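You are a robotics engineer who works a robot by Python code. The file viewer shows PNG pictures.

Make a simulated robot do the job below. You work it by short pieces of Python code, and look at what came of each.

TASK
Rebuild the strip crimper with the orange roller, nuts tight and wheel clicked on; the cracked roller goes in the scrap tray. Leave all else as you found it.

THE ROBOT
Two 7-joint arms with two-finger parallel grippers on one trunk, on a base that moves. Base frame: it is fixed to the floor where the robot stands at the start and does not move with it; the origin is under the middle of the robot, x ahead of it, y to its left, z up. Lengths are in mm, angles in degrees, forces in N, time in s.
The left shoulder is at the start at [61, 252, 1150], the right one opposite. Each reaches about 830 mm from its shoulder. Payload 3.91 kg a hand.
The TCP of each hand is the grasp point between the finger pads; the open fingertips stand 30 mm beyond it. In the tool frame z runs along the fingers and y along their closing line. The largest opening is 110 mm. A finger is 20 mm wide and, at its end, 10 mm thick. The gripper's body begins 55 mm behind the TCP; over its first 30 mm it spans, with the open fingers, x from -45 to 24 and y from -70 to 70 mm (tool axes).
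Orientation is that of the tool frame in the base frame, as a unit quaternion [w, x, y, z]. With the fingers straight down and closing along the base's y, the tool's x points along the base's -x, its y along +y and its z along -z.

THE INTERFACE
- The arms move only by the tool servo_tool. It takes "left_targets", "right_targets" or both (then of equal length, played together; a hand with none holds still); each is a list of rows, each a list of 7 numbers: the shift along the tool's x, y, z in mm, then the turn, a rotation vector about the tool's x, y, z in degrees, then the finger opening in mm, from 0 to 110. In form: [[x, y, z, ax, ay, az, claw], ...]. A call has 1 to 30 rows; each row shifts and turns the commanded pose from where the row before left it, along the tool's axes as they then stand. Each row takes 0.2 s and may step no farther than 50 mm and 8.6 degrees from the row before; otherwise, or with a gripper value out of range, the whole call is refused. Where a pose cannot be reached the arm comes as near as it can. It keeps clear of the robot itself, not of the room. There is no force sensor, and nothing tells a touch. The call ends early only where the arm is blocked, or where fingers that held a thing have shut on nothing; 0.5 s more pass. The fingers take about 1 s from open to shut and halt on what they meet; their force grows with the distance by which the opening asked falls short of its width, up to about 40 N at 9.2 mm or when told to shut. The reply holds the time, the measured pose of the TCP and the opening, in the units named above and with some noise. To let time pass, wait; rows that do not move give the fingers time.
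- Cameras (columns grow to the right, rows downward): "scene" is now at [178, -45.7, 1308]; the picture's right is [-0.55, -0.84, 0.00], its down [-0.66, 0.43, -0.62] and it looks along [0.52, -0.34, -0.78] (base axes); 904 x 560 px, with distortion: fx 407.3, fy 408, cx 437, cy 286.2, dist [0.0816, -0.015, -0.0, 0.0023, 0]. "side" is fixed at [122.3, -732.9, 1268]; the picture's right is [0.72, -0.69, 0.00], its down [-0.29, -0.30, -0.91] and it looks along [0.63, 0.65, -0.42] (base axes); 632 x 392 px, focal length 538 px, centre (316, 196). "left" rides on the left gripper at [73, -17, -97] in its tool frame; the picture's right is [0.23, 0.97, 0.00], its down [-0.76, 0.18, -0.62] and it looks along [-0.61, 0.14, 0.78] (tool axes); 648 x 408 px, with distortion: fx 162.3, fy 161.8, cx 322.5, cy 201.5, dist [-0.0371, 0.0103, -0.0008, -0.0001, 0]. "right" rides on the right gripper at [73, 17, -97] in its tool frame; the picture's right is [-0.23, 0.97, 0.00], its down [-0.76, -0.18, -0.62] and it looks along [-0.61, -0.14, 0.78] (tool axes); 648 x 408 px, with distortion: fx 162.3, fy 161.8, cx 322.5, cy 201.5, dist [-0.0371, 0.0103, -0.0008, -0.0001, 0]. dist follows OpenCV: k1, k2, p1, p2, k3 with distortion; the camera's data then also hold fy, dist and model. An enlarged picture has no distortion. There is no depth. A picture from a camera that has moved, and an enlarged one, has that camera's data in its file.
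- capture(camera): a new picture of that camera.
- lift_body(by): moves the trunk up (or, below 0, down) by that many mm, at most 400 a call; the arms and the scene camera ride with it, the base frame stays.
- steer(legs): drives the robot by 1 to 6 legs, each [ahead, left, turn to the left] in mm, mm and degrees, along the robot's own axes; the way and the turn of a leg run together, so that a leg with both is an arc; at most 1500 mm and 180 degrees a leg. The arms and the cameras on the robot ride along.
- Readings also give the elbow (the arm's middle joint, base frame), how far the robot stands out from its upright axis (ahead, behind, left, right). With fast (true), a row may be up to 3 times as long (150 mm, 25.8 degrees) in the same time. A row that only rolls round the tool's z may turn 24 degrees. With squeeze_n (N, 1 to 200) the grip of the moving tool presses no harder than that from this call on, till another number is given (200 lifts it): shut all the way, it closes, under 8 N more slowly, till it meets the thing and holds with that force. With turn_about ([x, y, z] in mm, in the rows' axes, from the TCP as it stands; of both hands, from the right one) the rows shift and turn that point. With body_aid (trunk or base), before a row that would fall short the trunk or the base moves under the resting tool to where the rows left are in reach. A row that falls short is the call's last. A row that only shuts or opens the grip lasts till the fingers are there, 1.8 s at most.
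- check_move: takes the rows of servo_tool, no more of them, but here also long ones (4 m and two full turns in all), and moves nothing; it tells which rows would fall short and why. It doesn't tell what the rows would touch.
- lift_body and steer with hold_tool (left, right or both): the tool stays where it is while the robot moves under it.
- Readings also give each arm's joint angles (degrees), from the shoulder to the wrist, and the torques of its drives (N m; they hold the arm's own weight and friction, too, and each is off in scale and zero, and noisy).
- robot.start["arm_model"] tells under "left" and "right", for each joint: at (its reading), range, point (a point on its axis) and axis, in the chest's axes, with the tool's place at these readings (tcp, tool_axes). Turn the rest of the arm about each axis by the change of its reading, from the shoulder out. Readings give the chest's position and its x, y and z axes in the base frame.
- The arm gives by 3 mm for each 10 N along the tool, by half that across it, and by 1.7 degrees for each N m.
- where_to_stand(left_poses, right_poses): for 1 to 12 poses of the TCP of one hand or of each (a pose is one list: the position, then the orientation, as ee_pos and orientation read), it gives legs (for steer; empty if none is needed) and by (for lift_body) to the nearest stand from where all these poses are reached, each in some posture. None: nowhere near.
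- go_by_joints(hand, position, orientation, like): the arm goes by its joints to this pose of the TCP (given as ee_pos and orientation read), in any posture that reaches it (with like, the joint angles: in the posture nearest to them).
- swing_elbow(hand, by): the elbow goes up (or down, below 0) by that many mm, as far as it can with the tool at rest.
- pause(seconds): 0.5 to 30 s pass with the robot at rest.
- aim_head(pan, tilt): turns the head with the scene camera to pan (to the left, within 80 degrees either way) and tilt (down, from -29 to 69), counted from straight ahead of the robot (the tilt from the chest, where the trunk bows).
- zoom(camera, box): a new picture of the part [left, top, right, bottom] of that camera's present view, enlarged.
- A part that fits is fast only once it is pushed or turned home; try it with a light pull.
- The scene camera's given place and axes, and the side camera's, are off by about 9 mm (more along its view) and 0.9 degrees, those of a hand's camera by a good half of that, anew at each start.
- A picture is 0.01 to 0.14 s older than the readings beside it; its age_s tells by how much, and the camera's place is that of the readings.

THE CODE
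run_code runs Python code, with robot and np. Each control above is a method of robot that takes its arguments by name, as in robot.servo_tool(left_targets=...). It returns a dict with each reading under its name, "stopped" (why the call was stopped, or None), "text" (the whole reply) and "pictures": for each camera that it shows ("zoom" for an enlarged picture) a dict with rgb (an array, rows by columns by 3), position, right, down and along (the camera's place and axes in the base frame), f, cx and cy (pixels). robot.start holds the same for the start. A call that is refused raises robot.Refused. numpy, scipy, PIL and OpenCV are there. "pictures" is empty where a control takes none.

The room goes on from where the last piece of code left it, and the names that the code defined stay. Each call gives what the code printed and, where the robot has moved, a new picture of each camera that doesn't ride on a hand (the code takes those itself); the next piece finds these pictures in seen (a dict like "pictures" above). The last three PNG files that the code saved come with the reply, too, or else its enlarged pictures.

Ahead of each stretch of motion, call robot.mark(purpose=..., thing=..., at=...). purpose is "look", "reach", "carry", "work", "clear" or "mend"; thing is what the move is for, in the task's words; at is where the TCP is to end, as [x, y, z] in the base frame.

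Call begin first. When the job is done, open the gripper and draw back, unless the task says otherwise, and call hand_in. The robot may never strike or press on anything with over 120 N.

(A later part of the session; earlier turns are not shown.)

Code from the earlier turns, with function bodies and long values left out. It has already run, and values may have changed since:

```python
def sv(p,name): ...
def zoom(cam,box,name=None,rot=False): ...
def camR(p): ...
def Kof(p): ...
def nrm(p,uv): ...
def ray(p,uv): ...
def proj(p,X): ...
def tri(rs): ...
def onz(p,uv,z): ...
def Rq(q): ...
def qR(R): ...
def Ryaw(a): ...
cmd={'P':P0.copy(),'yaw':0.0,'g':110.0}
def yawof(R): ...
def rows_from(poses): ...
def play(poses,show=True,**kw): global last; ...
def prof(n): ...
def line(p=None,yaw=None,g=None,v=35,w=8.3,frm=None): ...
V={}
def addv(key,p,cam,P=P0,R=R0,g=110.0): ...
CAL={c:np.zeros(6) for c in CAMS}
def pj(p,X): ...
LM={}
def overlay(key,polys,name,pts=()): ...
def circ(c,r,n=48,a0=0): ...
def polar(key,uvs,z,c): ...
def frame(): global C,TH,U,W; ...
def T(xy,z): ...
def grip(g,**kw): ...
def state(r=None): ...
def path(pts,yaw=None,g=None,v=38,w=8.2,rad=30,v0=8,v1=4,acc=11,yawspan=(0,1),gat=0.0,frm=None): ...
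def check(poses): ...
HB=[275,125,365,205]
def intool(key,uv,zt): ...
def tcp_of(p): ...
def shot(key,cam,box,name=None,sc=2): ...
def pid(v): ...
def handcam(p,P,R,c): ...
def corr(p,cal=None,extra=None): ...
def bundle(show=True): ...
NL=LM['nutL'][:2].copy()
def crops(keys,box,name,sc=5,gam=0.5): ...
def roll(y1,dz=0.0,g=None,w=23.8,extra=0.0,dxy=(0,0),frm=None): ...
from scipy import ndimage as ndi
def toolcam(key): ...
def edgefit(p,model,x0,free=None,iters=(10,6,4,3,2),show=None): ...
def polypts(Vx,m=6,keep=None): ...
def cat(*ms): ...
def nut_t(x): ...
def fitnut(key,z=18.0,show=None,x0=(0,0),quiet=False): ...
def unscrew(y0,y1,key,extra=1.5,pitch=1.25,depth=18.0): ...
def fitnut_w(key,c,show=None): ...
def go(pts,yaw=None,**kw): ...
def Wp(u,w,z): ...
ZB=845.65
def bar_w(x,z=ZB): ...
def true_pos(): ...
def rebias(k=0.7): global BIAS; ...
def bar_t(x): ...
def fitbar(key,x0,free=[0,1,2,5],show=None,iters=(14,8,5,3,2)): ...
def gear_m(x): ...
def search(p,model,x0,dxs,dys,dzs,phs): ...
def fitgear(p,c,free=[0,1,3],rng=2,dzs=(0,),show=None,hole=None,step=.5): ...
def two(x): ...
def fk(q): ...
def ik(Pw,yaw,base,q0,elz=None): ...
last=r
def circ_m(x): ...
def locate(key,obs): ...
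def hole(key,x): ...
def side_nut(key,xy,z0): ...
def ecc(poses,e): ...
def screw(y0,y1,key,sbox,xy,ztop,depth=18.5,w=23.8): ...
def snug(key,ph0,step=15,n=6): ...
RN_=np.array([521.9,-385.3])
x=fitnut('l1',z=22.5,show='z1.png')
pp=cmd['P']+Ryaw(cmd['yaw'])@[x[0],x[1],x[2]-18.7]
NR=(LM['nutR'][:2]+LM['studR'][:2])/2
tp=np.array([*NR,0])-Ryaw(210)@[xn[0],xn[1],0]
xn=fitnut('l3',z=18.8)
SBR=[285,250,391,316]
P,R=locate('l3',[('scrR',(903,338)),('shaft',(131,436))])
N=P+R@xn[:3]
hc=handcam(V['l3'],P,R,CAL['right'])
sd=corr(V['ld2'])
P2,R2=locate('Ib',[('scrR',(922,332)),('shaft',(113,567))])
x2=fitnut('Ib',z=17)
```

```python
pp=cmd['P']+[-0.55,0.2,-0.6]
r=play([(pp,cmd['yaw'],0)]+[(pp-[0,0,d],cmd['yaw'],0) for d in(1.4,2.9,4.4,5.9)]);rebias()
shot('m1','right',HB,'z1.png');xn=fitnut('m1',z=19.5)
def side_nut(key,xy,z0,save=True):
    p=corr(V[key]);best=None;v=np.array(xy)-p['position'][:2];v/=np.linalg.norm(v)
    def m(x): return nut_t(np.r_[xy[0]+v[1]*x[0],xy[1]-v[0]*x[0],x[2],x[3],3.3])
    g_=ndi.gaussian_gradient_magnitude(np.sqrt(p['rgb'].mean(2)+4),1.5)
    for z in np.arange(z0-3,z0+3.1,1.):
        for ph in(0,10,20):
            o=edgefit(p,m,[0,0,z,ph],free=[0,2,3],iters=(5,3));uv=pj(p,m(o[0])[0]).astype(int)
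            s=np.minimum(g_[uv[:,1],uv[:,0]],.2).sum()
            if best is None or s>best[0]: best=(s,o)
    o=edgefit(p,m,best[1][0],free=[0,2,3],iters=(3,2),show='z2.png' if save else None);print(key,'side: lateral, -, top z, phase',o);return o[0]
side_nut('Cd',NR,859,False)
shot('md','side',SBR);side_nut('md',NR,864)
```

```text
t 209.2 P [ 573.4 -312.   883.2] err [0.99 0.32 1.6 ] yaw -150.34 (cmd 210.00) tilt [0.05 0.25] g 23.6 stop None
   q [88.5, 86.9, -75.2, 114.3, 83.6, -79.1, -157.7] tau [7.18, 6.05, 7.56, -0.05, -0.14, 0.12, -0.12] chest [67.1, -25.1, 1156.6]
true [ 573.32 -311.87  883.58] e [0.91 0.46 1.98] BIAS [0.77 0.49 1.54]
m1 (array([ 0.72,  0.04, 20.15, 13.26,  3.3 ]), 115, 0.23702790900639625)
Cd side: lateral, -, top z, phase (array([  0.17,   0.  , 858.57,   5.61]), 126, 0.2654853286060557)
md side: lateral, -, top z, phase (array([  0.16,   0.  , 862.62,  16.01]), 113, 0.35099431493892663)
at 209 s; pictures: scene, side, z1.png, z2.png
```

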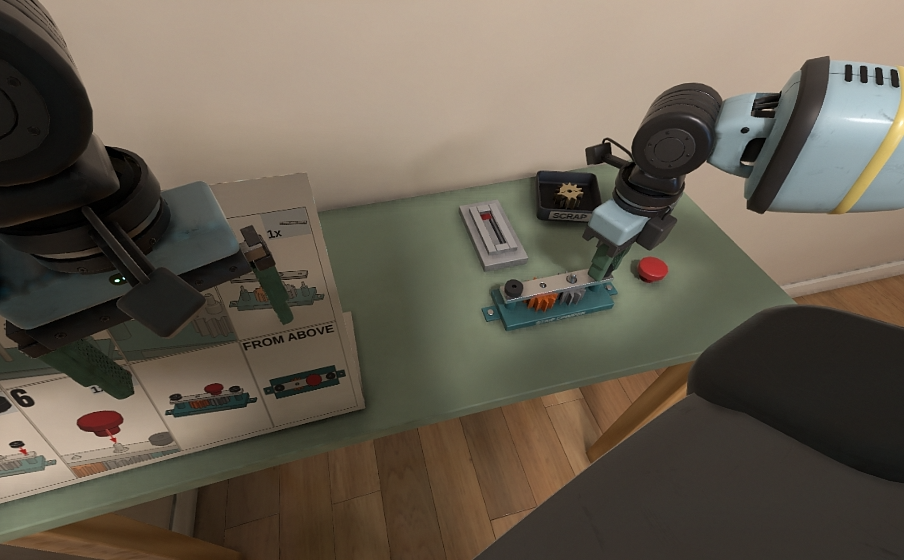

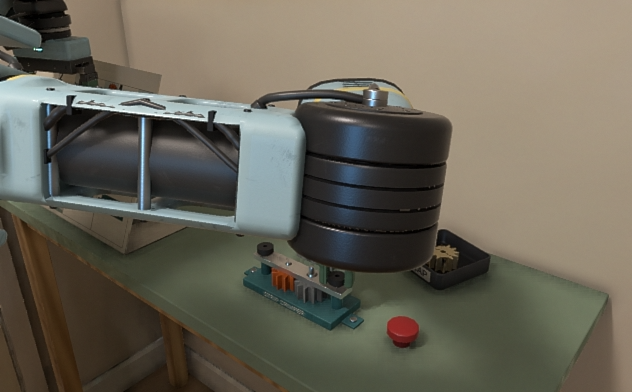

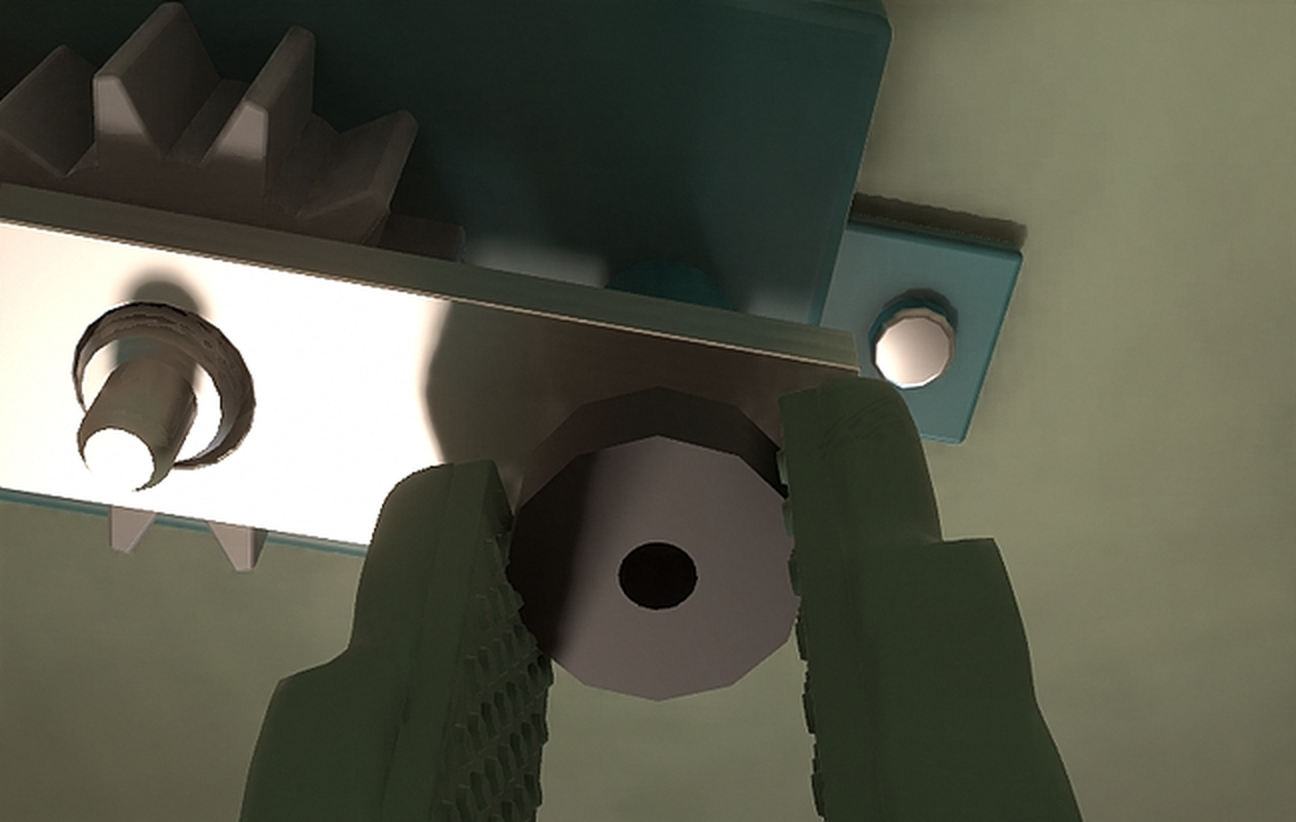

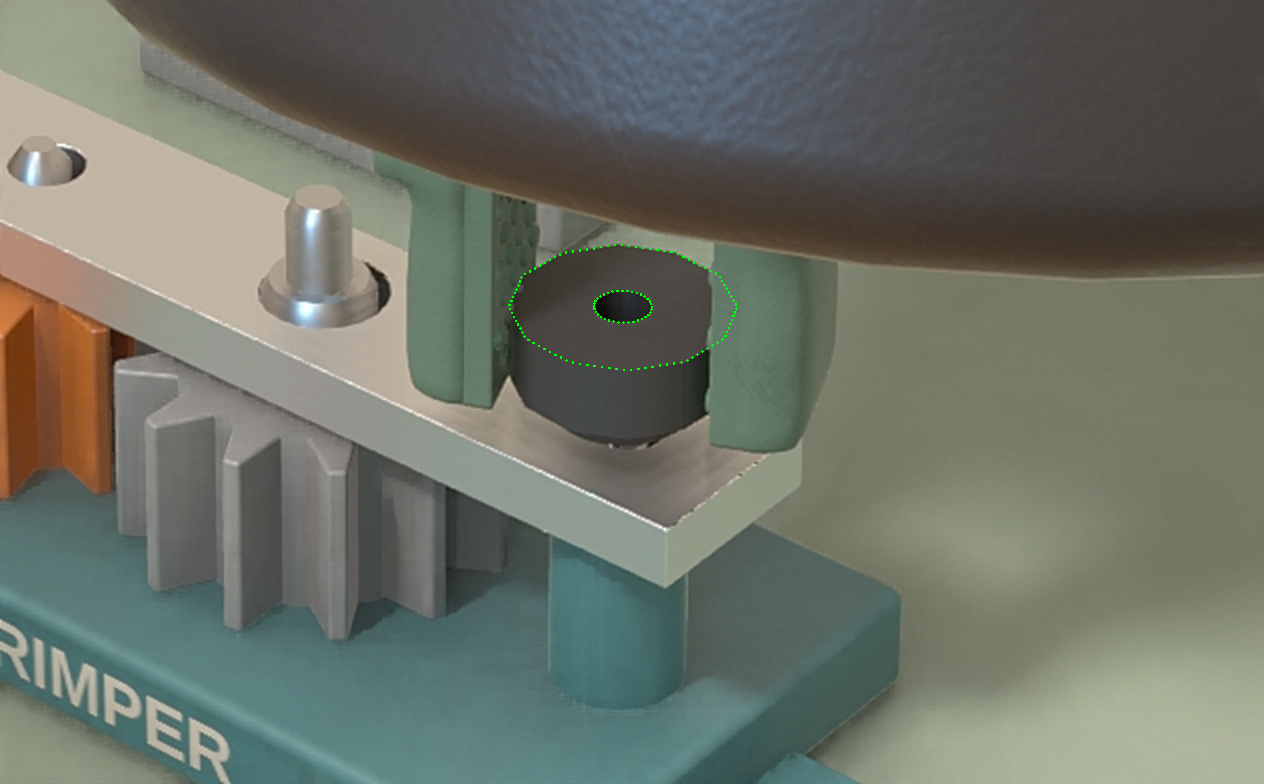

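```python
robot.mark(purpose='work',thing='right nut',at=[*NR,877])
r=play(ecc(roll(-113,dz=-0.5),[0.6,0]))
shot('m2','right',HB);fitnut('m2',z=19.5)
shot('md2','side',SBR);s0_=side_nut('md2',NR,862)
assert s0_[2]<861.9 and last['right_joint angles'][6]<169
s1=screw(216,-114,'n',SBR,NR,861);assert s1[2]<861.0
s2=screw(216,-114,'o',SBR,NR,860);assert 859.7<s2[2]<860.1
s3=screw(216,-114,'p',SBR,NR,859)
```

```text
t 212.8 P [ 573.1 -312.   883.3] err [0.4  0.58 2.2 ] yaw -113.00 (cmd -113.00) tilt [-0.22  0.13] g 23.1 stop None
   q [80.2, 86.3, -67.0, 113.8, 83.3, -79.8, 164.8] tau [7.98, 9.34, 8.07, -0.27, -0.24, -0.71, 0.06] chest [67.3, -25.6, 1158.8]
m2 (array([ 0.25, -0.02, 20.4 ,  8.86,  3.3 ]), 113, 0.23587963193793357)
md2 side: lateral, -, top z, phase (array([  0.14,   0.  , 861.71,  -1.08]), 109, 0.4840397845897201)
np (array([ 0.94,  0.05, 20.28,  8.83,  3.3 ]), 131, 0.24214513573659013)
no (array([ 1.53,  0.28, 17.35,  8.  ,  3.3 ]), 131, 0.2416515385270644)
offs [ 0.41  0.84 -1.78] [1.4  0.67 1.15]
t 217.7 P [ 573.  -312.3  881.5] err [-1.11 -0.85  1.26] yaw -144.00 (cmd 216.00) tilt [ 0.14 -0.07] g 24.3 stop None
   q [78.1, 86.5, -65.2, 114.3, 82.7, -79.3, -163.8] tau [8.66, 9.52, 8.33, 0.45, -0.02, 0.02, 0.01] chest [67.3, -25.9, 1158.5]
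t 221.3 P [ 572.9 -312.7  880.5] err [-1.21 -1.25  1.17] yaw -114.18 (cmd -114.00) tilt [ 0.41 -0.01] g 24.3 stop None
   q [71.2, 86.2, -58.2, 114.2, 82.0, -79.6, 166.4] tau [8.4, 8.91, 8.35, 0.72, 0.32, 0.29, 0.06] chest [67.1, -26.1, 1159.0]
nb (array([ 1.26,  0.04, 18.45,  7.55,  3.3 ]), 123, 0.26427230491439235)
nd side: lateral, -, top z, phase (array([  0.12,   0.  , 860.74,  -1.8 ]), 81, 0.42595734717995626)
op (array([-0.3 ,  0.63, 18.58,  7.54,  3.3 ]), 130, 0.22546880600904307)
oo (array([-0.3 , -0.09, 18.46,  7.79,  3.3 ]), 130, 0.23724586853803825)
offs [ 0.46 -0.53 -0.08] [-0.3  -0.1   0.04]
t 226.0 P [ 574.5 -309.9  880.2] err [0.07 1.92 0.95] yaw -144.00 (cmd 216.00) tilt [0. 0.] g 24.5 stop None
   q [70.9, 85.7, -57.8, 113.8, 82.1, -80.1, -163.9] tau [8.59, 10.55, 7.9, 0.48, -0.11, 0.0, 0.05] chest [67.8, -26.5, 1158.6]
t 229.6 P [ 574.1 -311.   878.9] err [-0.33  0.82  0.57] yaw -113.92 (cmd -114.00) tilt [-0.12  0.19] g 24.5 stop None
   q [66.2, 85.6, -52.9, 113.7, 82.1, -80.2, 165.8] tau [6.99, 11.7, 7.4, -0.04, -0.19, -0.39, 0.02] chest [67.9, -26.2, 1158.2]
ob (array([-0.35,  0.01, 18.37,  7.85,  3.3 ]), 119, 0.2352199009762215)
od side: lateral, -, top z, phase (array([ -0.53,   0.  , 862.47,  15.37]), 67, 0.4654541227712501)
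Traceback (most recent call last):
  File "code74", line 8, in <module>
    s2=screw(216,-114,'o',SBR,NR,860);assert 859.7<s2[2]<860.1
                                             ^^^^^^^^^^^^^^^^^
AssertionError
at 230 s; pictures: scene, side, z1.png, z2.png
```

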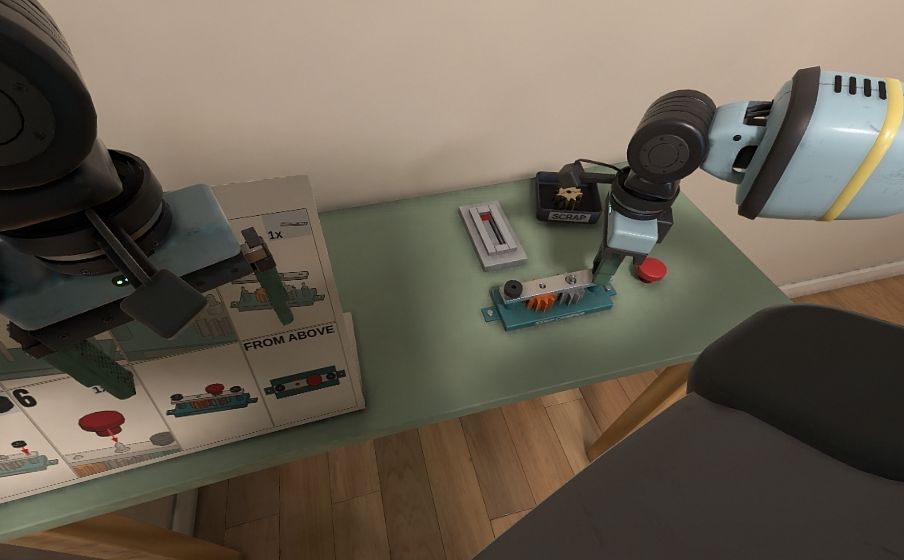

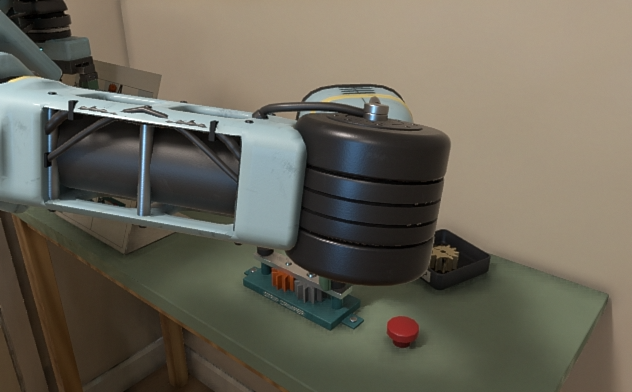

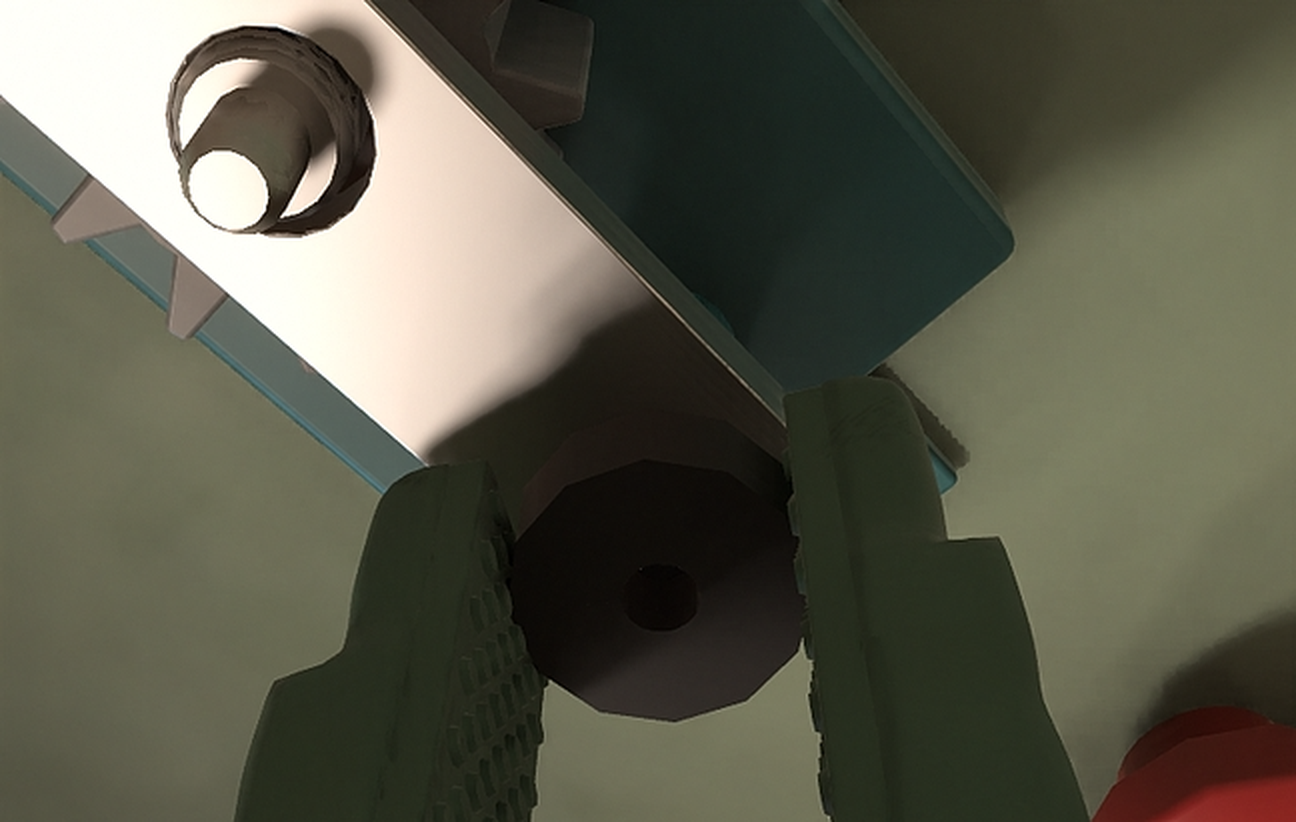

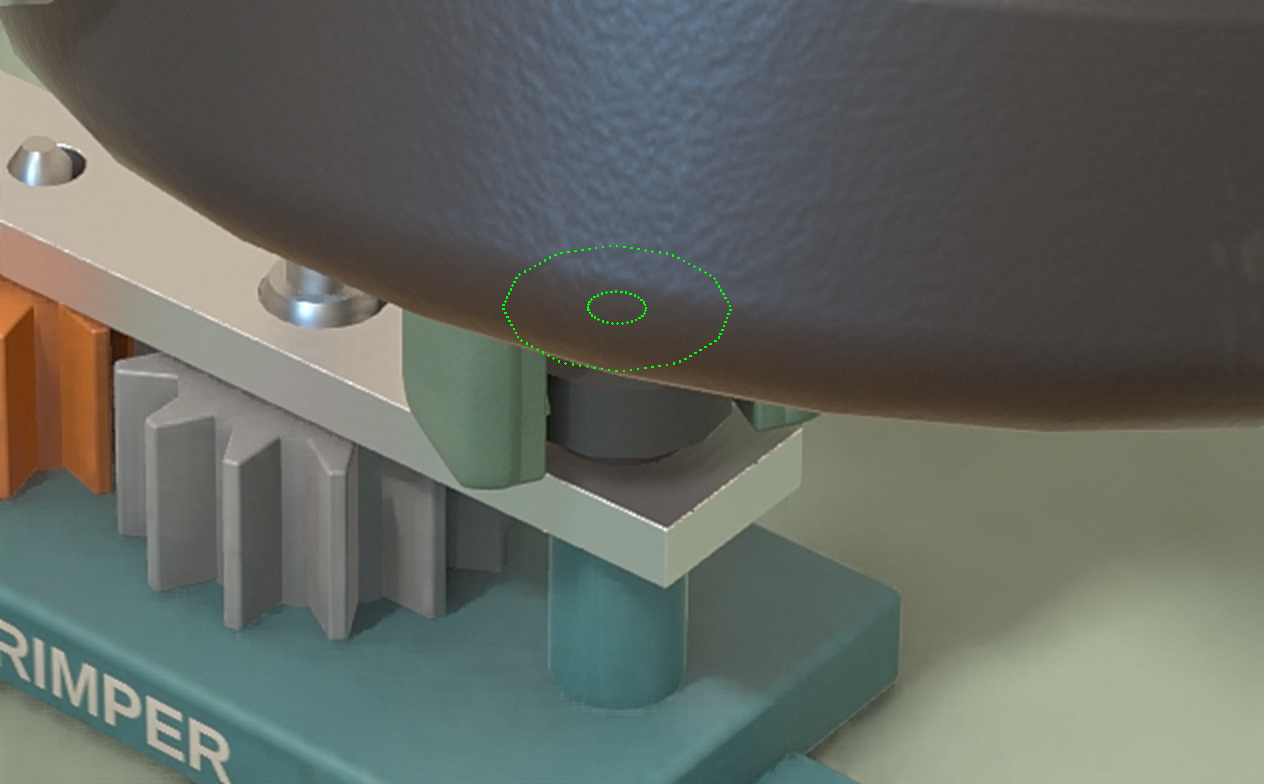

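```python
def side_low(key,xy,z0,ph=None):
    p=corr(V[key]);v=np.array(xy)-p['position'][:2];v/=np.linalg.norm(v);c=np.array(xy)+0.16*np.array([v[1],-v[0]])
    a=np.radians(np.degrees(np.arctan2(-v[1],-v[0]))+np.linspace(-35,70,50))
    def m(x):
        k=np.radians((np.degrees(a)-x[1])%30-15);r_=13*np.cos(np.radians(15))/np.cos(k);n=a-k
        return np.c_[c[0]+r_*np.cos(a),c[1]+r_*np.sin(a),np.full(len(a),x[0]-10)],np.c_[-np.sin(n),np.cos(n),0*n]
    o=edgefit(p,m,[z0,ph],free=[0],iters=(5,3,2));print(key,'low edge',o);return o[0]
side_low('Cd',NR,858.6,6.1);side_low('md',NR,862.6,16.3);side_low('od',NR,859.8,28.2)
s3=screw(216,-114,'p',SBR,NR,859)
assert abs(last['right_joint torques'][6])<0.2
s4=screw(216,86,'q',SBR,NR,859,w=18)
xq=fitnut('qb')
```

```text
Cd low edge (array([859.45,   6.1 ]), 45, 0.2869379602238854)
md low edge (array([862.55,  16.3 ]), 33, 1.2733463917267533)
od low edge (array([860.73,  28.2 ]), 48, 0.30364252330394204)
pp (array([ 1.08, -0.31, 17.28,  7.76,  3.3 ]), 129, 0.2373653424047181)
po (array([-0.46,  1.02, 18.81,  7.99,  3.3 ]), 131, 0.23727764471721252)
offs [0.16 1.11 1.22] [ 0.23 -1.09 -0.31]
t 234.4 P [ 574.5 -311.1  879.9] err [-0.22  0.82  0.6 ] yaw -143.89 (cmd 216.00) tilt [0. 0.] g 23.0 stop None
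   q [65.5, 85.4, -52.1, 113.7, 81.9, -80.5, -164.3] tau [8.58, 12.17, 8.28, 0.07, -0.23, 0.11, -0.06] chest [67.7, -26.3, 1158.4]
t 238.0 P [ 574.8 -310.8  879.3] err [0.08 1.12 0.92] yaw -113.67 (cmd -114.00) tilt [-0.06  0.1 ] g 23.0 stop None
   q [61.4, 85.1, -47.8, 113.6, 81.7, -80.9, 165.6] tau [8.53, 12.22, 8.69, 0.61, -0.04, 0.15, 0.06] chest [67.8, -26.5, 1158.5]
pb (array([-0.41,  0.  , 18.97,  7.59,  3.3 ]), 114, 0.211650694276371)
pd side: lateral, -, top z, phase (array([  0.01,   0.  , 862.04,  -5.76]), 74, 0.5305530729088664)
qp (array([-0.39, -0.06, 19.01,  7.59,  3.3 ]), 127, 0.22846178111881094)
qo (array([ 0.48, -0.97, 18.63,  7.58,  3.3 ]), 129, 0.2150304733332068)
offs [-0.22 -0.33 -0.51] [-0.19  1.06 -0.13]
t 242.8 P [ 573.2 -311.1  879.2] err [-1.22  0.2   1.43] yaw -144.14 (cmd 216.00) tilt [-0.07 -0.14] g 24.5 stop None
   q [63.4, 85.2, -50.1, 113.8, 81.4, -80.7, -163.9] tau [8.18, 10.18, 7.6, 1.27, 0.48, 0.23, -0.04] chest [67.9, -26.8, 1158.6]
t 245.0 P [ 573.1 -311.5  878.9] err [-1.32 -0.2   1.49] yaw 85.87 (cmd 86.00) tilt [-0.01 -0.16] g 24.5 stop None
   q [59.1, 84.8, -45.5, 113.6, 81.3, -81.2, -34.0] tau [8.67, 10.91, 8.63, 1.41, 0.21, 0.3, 0.02] chest [67.7, -26.9, 1158.6]
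qb (array([-0.08,  0.02, 18.46,  7.02,  3.3 ]), 110, 0.22743410643993833)
qd side: lateral, -, top z, phase (array([  0.12,   0.  , 861.07,  -2.75]), 80, 0.6381048910246565)
qb (array([-0.08,  0.02, 18.46,  7.02,  3.3 ]), 110, 0.22743410643993833)
at 245 s; pictures: scene, side, z1.png, z2.png
```

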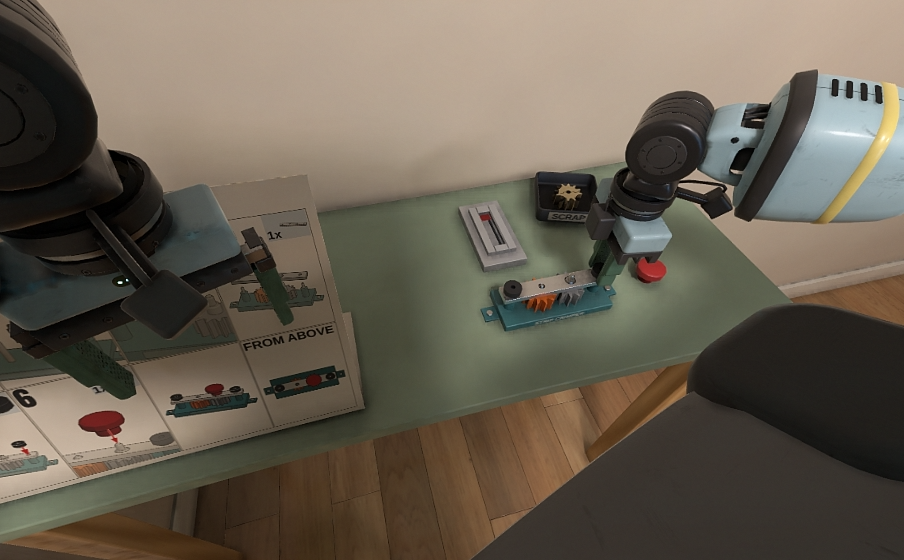

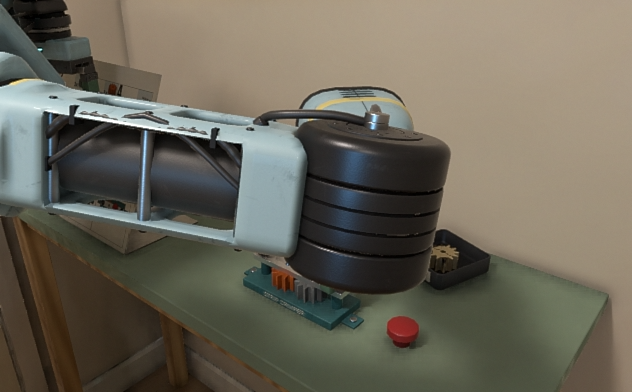

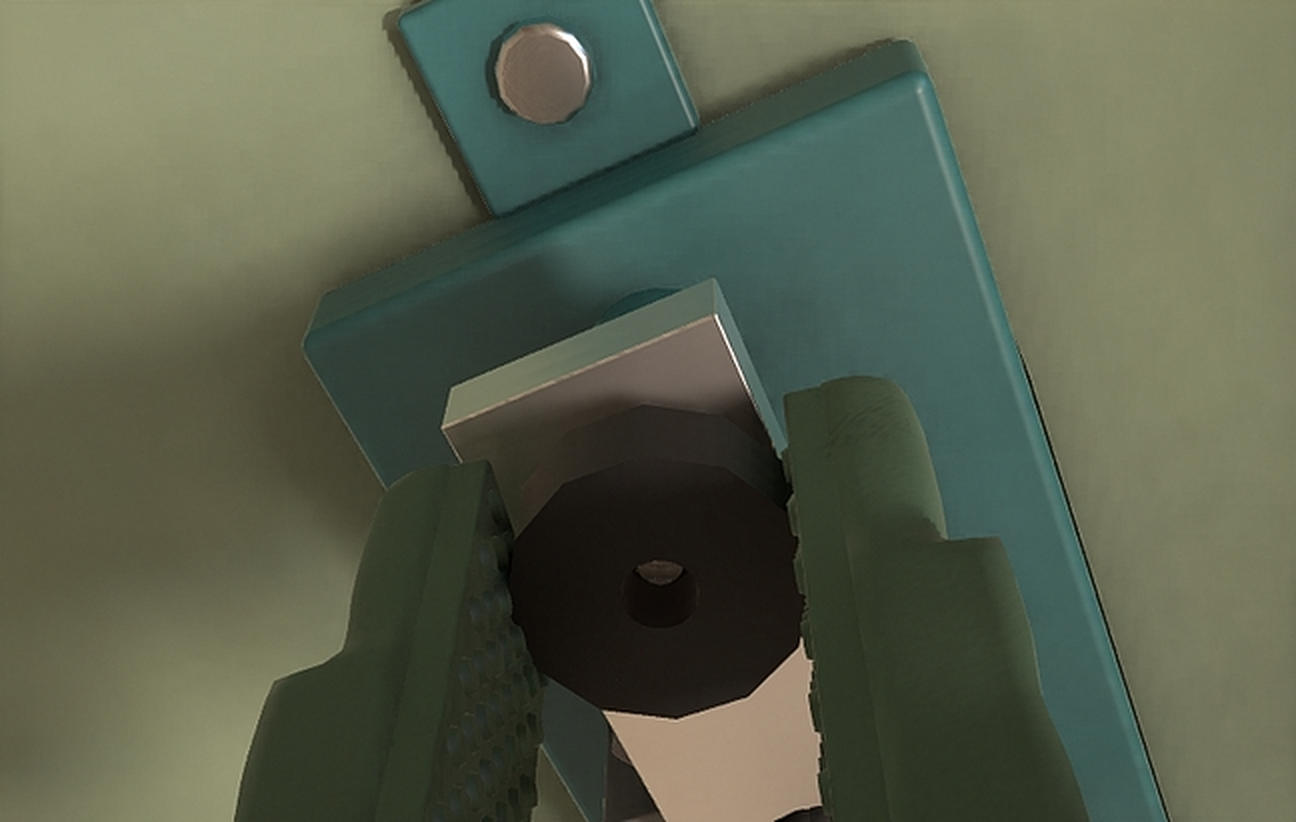

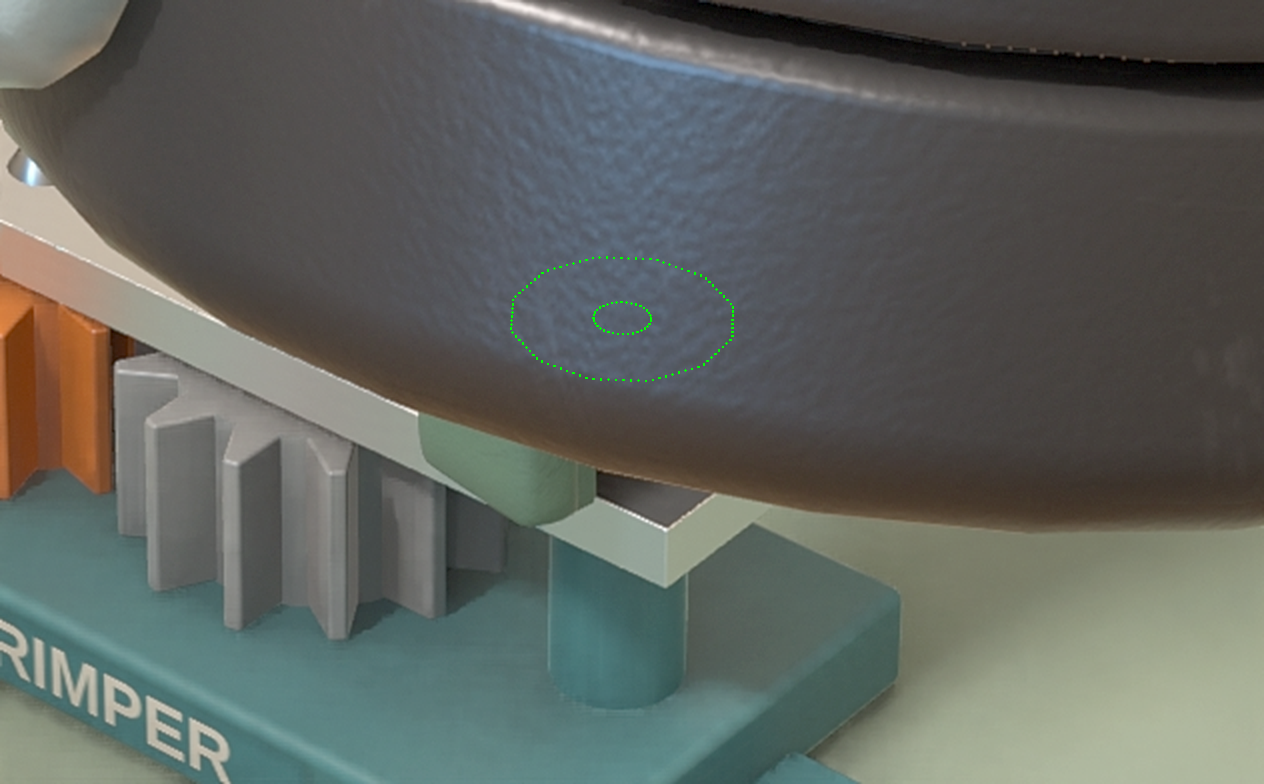

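```python
snug('r',7.02,step=15,n=7)
```

```text
t 245.8 P [ 573.  -311.4  878.9] err [-1.42 -0.1   1.49] yaw 71.45 (cmd 71.00) tilt [-0.12 -0.23] g 24.5 stop None
   q [58.7, 84.8, -45.0, 113.7, 81.2, -81.3, -19.6] tau [8.64, 11.71, 8.13, 0.78, 0.09, 0.05, 0.22] chest [67.8, -26.5, 1158.6]
r0 (array([ 0.06,  0.03, 18.33,  6.62,  3.3 ]), 109, 0.24903630477266883)
slip -0.3965501592617038 tau7 0.22
t 246.6 P [ 573.2 -311.1  878.8] err [-1.22  0.2   1.39] yaw 56.31 (cmd 56.00) tilt [ 0.05 -0.1 ] g 23.0 stop None
   q [58.2, 84.7, -44.4, 113.7, 81.2, -81.4, -4.6] tau [8.46, 13.2, 8.68, 1.03, 0.12, -0.04, 0.19] chest [67.8, -26.6, 1158.6]
r1 (array([ 0.42,  0.03, 18.34, 24.07,  3.3 ]), 110, 0.21063063082639735)
slip -12.945558213535328 tau7 0.19
at 247 s; pictures: scene, side, z1.png
```

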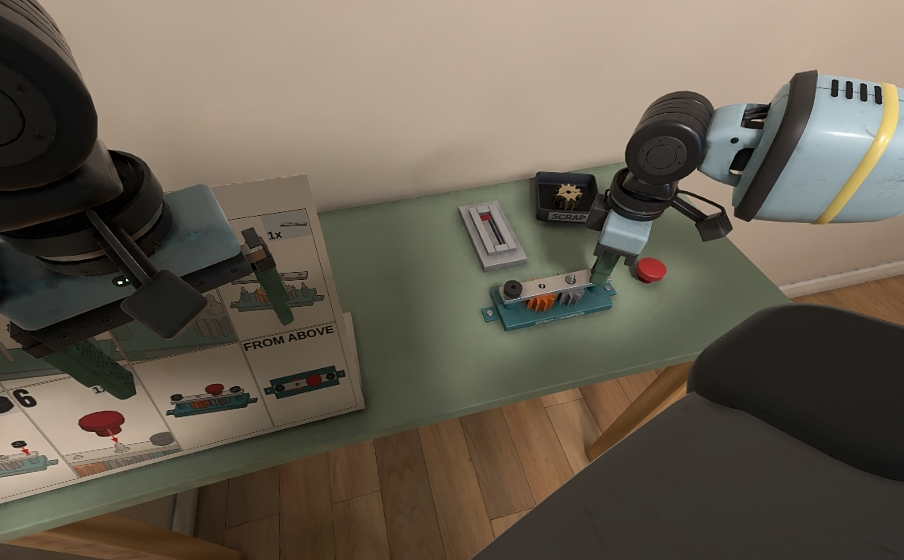

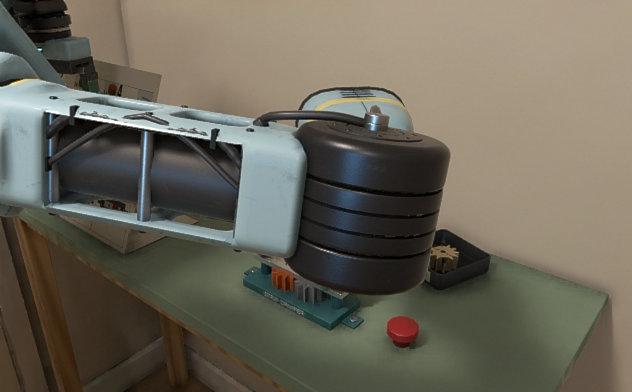

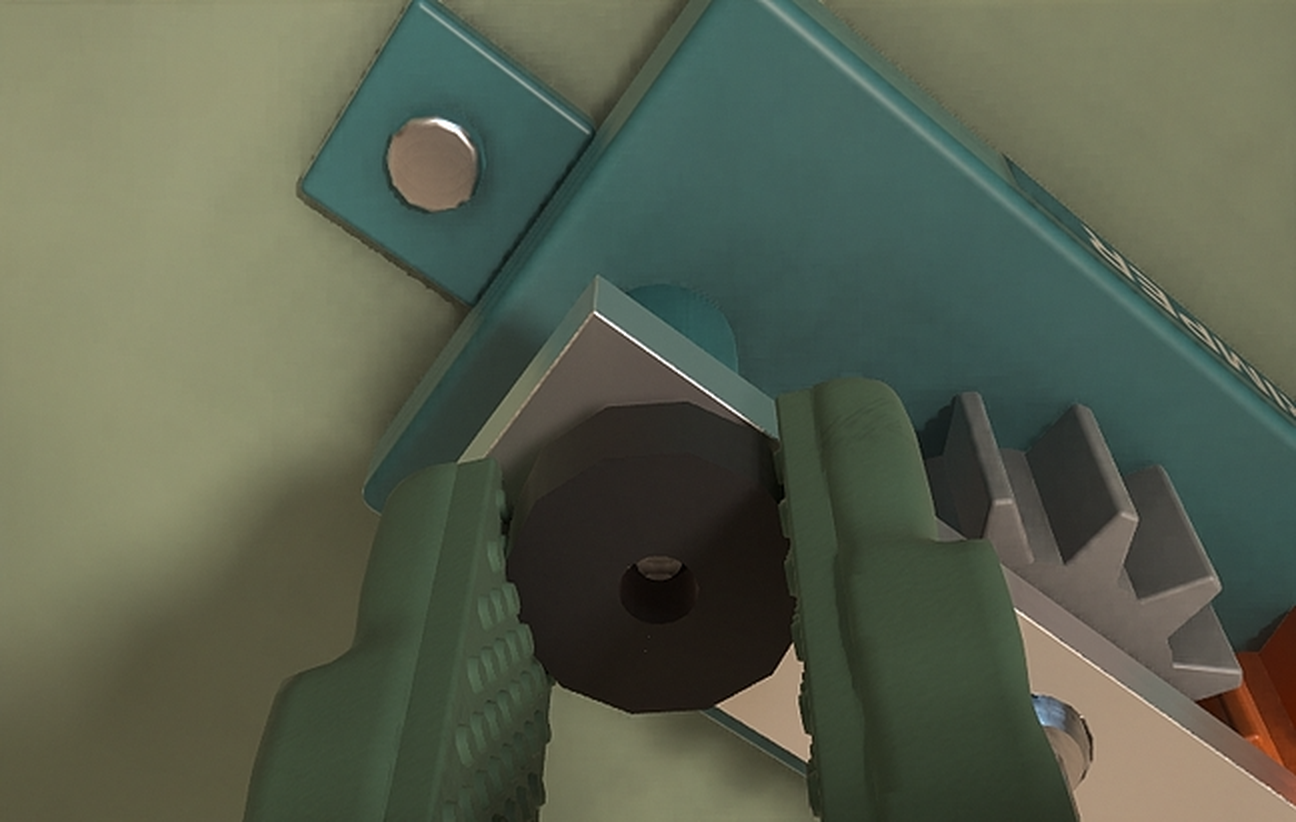

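```python
prev=(56.31,24.07);tot=1453.8
for i in range(3):
    play([(cmd['P'].copy(),cmd['yaw']-15*k,0) for k in(.5,1)])
    shot('s'+str(i+1),'right',HB,'z1.png');x=fitnut('s'+str(i+1));y=yawof(Rq(last['right_orientation']))
    slip=(prev[1]-x[3]+7)%30-7;adv=prev[0]-y-slip;tot+=adv;prev=(y,x[3]);print('advance',adv,'total',tot)
    if adv<2: break
```

```text
t 247.6 P [ 573.4 -311.   878.8] err [-1.02  0.3   1.39] yaw 41.47 (cmd 41.00) tilt [ 0.04 -0.11] g 23.0 stop None
   q [63.7, 85.2, -50.4, 113.6, 81.6, -80.6, 10.5] tau [7.39, 10.96, 7.45, 0.6, 0.16, 0.09, 0.38] chest [67.6, -26.5, 1158.6]
s1 (array([ 0.56,  0.02, 18.38, 22.07,  3.3 ]), 111, 0.22852780927160538)
advance 12.833101167866047 total 1466.633101167866
t 248.3 P [ 573.5 -311.   878.8] err [-0.92  0.3   1.39] yaw 26.96 (cmd 26.00) tilt [-0.06 -0.25] g 23.1 stop None
   q [63.1, 85.1, -49.8, 113.6, 81.5, -80.7, 25.0] tau [7.86, 11.21, 8.17, 0.48, 0.18, -0.1, 0.56] chest [67.8, -26.6, 1158.6]
s2 (array([ 0.69,  0.02, 18.38, 20.4 ,  3.3 ]), 114, 0.2180151166667429)
advance 12.848943856073479 total 1479.4820450239395
t 249.0 P [ 574.3 -311.4  877.6] err [-0.12 -0.1   0.19] yaw 11.93 (cmd 11.00) tilt [ 0.15 -0.33] g 24.3 stop None
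   q [62.7, 84.9, -49.1, 113.7, 81.2, -81.1, 40.3] tau [8.41, 10.88, 8.74, 1.9, 0.66, 0.12, 0.51] chest [68.2, -26.9, 1158.6]
s3 (array([ 1.16,  0.  , 18.5 , 11.7 ,  3.3 ]), 116, 0.24104123825984214)
advance 6.3285920862662355 total 1485.8106371102058
at 249 s; pictures: scene, side, z1.png
```

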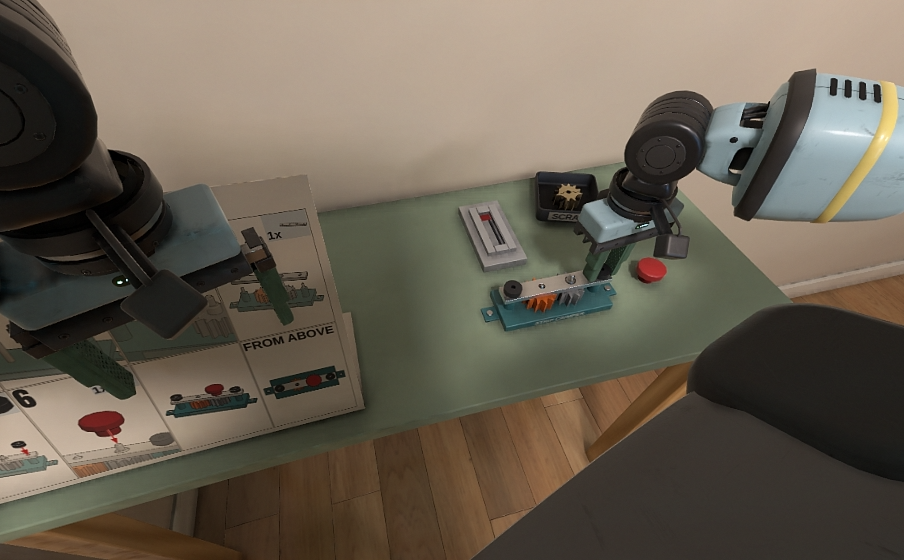

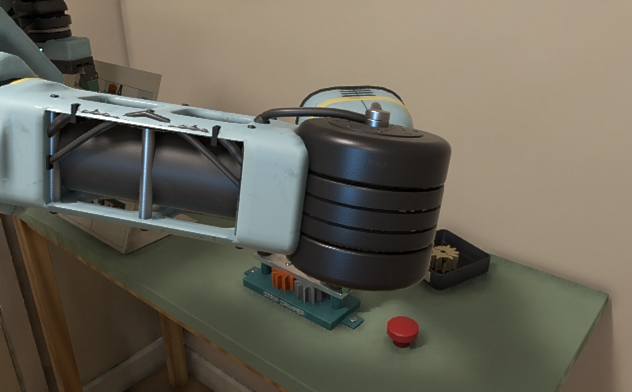

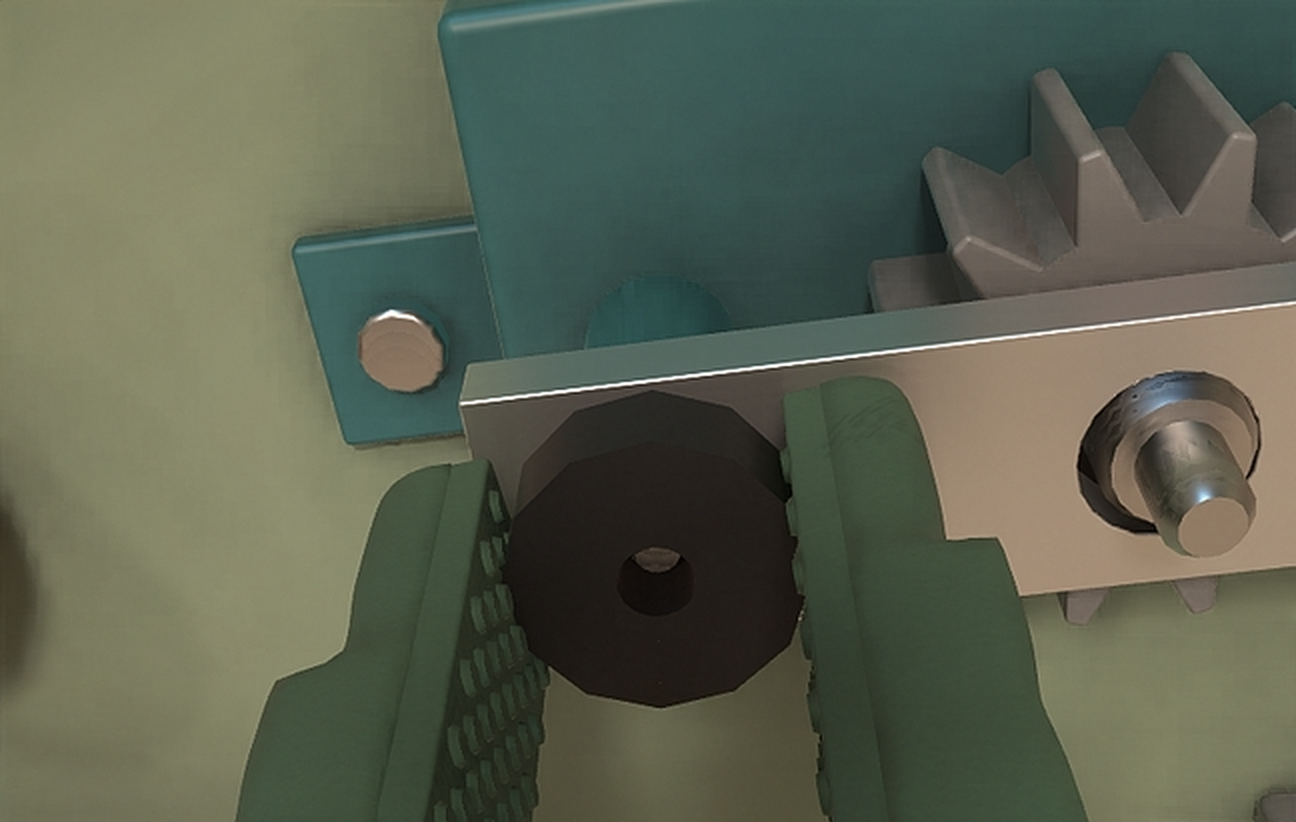

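```python
robot.mark(purpose='clear',thing='right nut',at=[*NR,898])
r=grip(36)
shot('t0','right',HB);x=fitnut('t0');print('right nut phase',(yawof(Rq(last['right_orientation']))-x[3])%30)
BIAS=np.array([-0.4,0.1,0.7])
NL=np.array([559.1,-176.4])
robot.mark(purpose='reach',thing='left nut',at=[*NL,877])
r=go([T(NR,899),T(NL,899),T(NL,877.5)],yaw=102,rad=22,v0=8,v1=4,yawspan=(.06,.92));rebias()
shot('t1','right',HB,'z1.png');x=fitnut('t1');d=Ryaw(cmd['yaw'])@[x[0],x[1],x[2]-18.3];print(d)
```

```text
t 249.5 P [ 574.1 -308.9  879.6] err [-0.32  2.4   2.19] yaw 11.25 (cmd 11.00) tilt [0.21 0.25] g 36.1 stop None
   q [62.6, 85.2, -49.1, 113.9, 81.6, -80.6, 40.7] tau [8.8, 12.19, 8.11, 0.57, 0.05, 0.08, 0.02] chest [67.7, -26.4, 1158.6]
t0 (array([ 0.26, -1.76, 19.68, 11.11,  3.3 ]), 129, 0.23204767168070534)
right nut phase 0.14016829774687878
t 252.8 P [ 560.4 -175.2  877.1] err [0.9 1.3 0.3] yaw 101.93 (cmd 102.00) tilt [-0.09  0.07] g 36.1 stop None
   q [73.2, 63.6, -53.9, 116.3, 73.1, -95.0, -31.6] tau [12.52, 6.67, 7.57, 1.69, -0.12, -0.15, 0.04] chest [66.6, -26.2, 1159.5]
true [ 559.56 -174.91  876.94] e [0.06 1.59 0.14] BIAS [-0.08  1.14  0.31]
t1 (array([ 0.83,  0.25, 17.39,  7.43,  3.3 ]), 124, 0.19981935284081745)
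[-0.07 -0.86  0.91]
at 253 s; pictures: scene, side, z1.png
```

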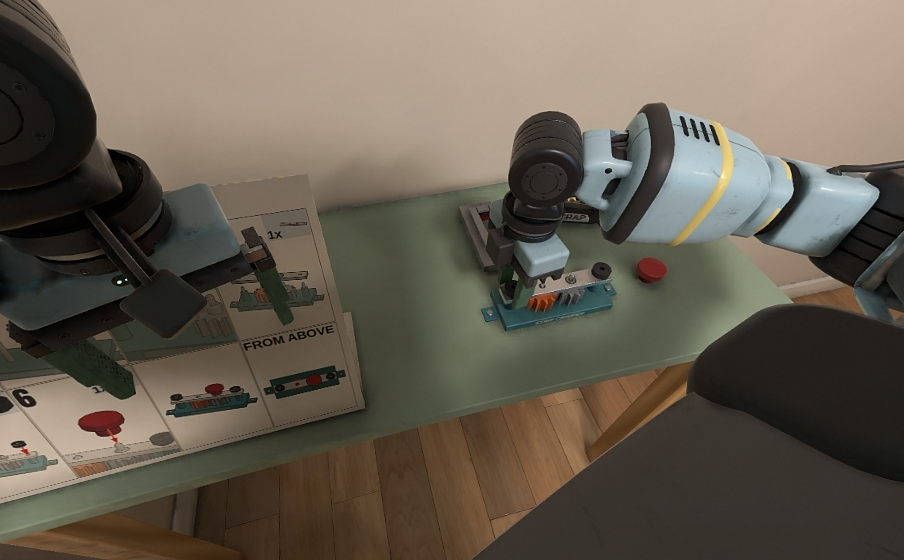

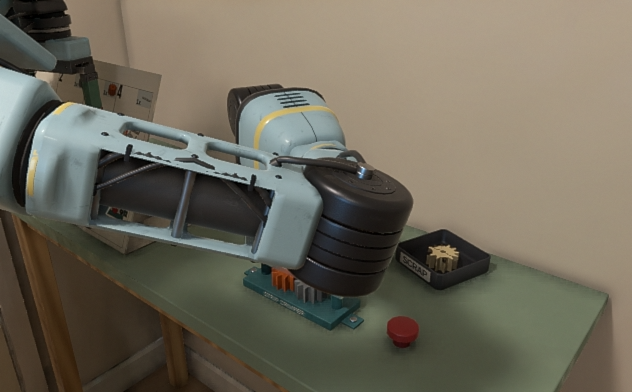

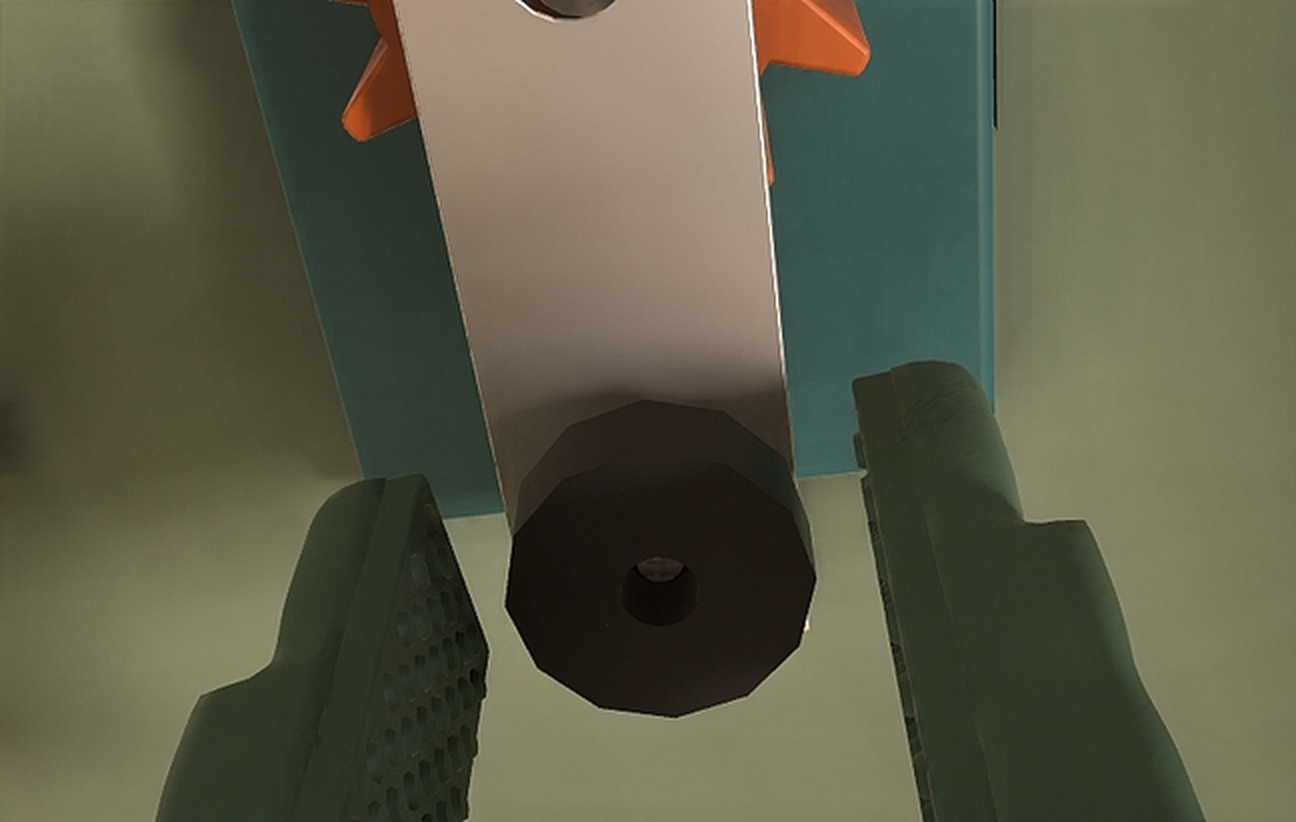

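```python
pp=cmd['P']+d*[1,1,.4]
r=play([(pp,cmd['yaw'],33),(pp,cmd['yaw'],0)])
robot.mark(purpose='work',thing='left nut',at=[*NL,877])
prev=(101.93,7.43);tot=1472.7
for i in range(3):
    play([(cmd['P'].copy(),cmd['yaw']-12*k,0) for k in(.5,1)])
    shot('u'+str(i+1),'right',HB,'z1.png');x=fitnut('u'+str(i+1));y=yawof(Rq(last['right_orientation']))
    slip=(prev[1]-x[3]+7)%30-7;adv=prev[0]-y-slip;tot+=adv;prev=(y,x[3]);print('advance',adv,'total',tot)
    if slip>4.5: break
```

```text
t 253.5 P [ 557.9 -176.5  877.7] err [-1.53  0.86  0.54] yaw 101.93 (cmd 102.00) tilt [-0.16 -0.02] g 23.2 stop None
   q [73.1, 63.8, -53.9, 116.3, 73.2, -95.0, -31.7] tau [11.41, 7.33, 7.64, 2.07, -0.02, 0.14, -0.07] chest [66.6, -26.2, 1159.5]
t 254.3 P [ 557.8 -176.4  877.6] err [-1.63  0.96  0.44] yaw 90.32 (cmd 90.00) tilt [0.16 0.  ] g 23.2 stop None
   q [72.3, 63.5, -52.9, 116.5, 72.7, -95.4, -20.0] tau [11.83, 7.16, 8.29, 1.85, -0.09, -0.03, 0.21] chest [66.6, -26.2, 1159.5]
u1 (array([ 0.11,  0.01, 17.53,  5.62,  3.3 ]), 106, 0.2026893516266008)
advance 9.795191272460313 total 1482.4951912724603
t 255.0 P [ 557.8 -176.6  877.7] err [-1.63  0.76  0.54] yaw 78.97 (cmd 78.00) tilt [0.09 0.07] g 23.6 stop None
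   q [71.4, 63.3, -51.8, 116.6, 72.5, -95.8, -8.8] tau [12.92, 7.63, 8.08, 1.25, -0.06, -0.38, 0.61] chest [66.9, -26.3, 1159.4]
u2 (array([-0.19,  0.01, 17.6 ,  2.15,  3.3 ]), 102, 0.24552341181009021)
advance 7.886464370789886 total 1490.38165564325
t 255.9 P [ 557.  -176.9  877.7] err [-2.43  0.46  0.54] yaw 66.74 (cmd 66.00) tilt [0. 0.] g 24.6 stop None
   q [70.5, 63.2, -50.6, 116.7, 72.3, -96.2, 3.3] tau [13.37, 7.75, 8.9, 1.87, -0.45, -0.31, 0.42] chest [66.7, -26.1, 1159.5]
u3 (array([-0.93,  0.03, 17.75, 19.99,  3.3 ]), 116, 0.24206322301611438)
advance 0.06021634073821858 total 1490.4418719839882
at 256 s; pictures: scene, side, z1.png
```

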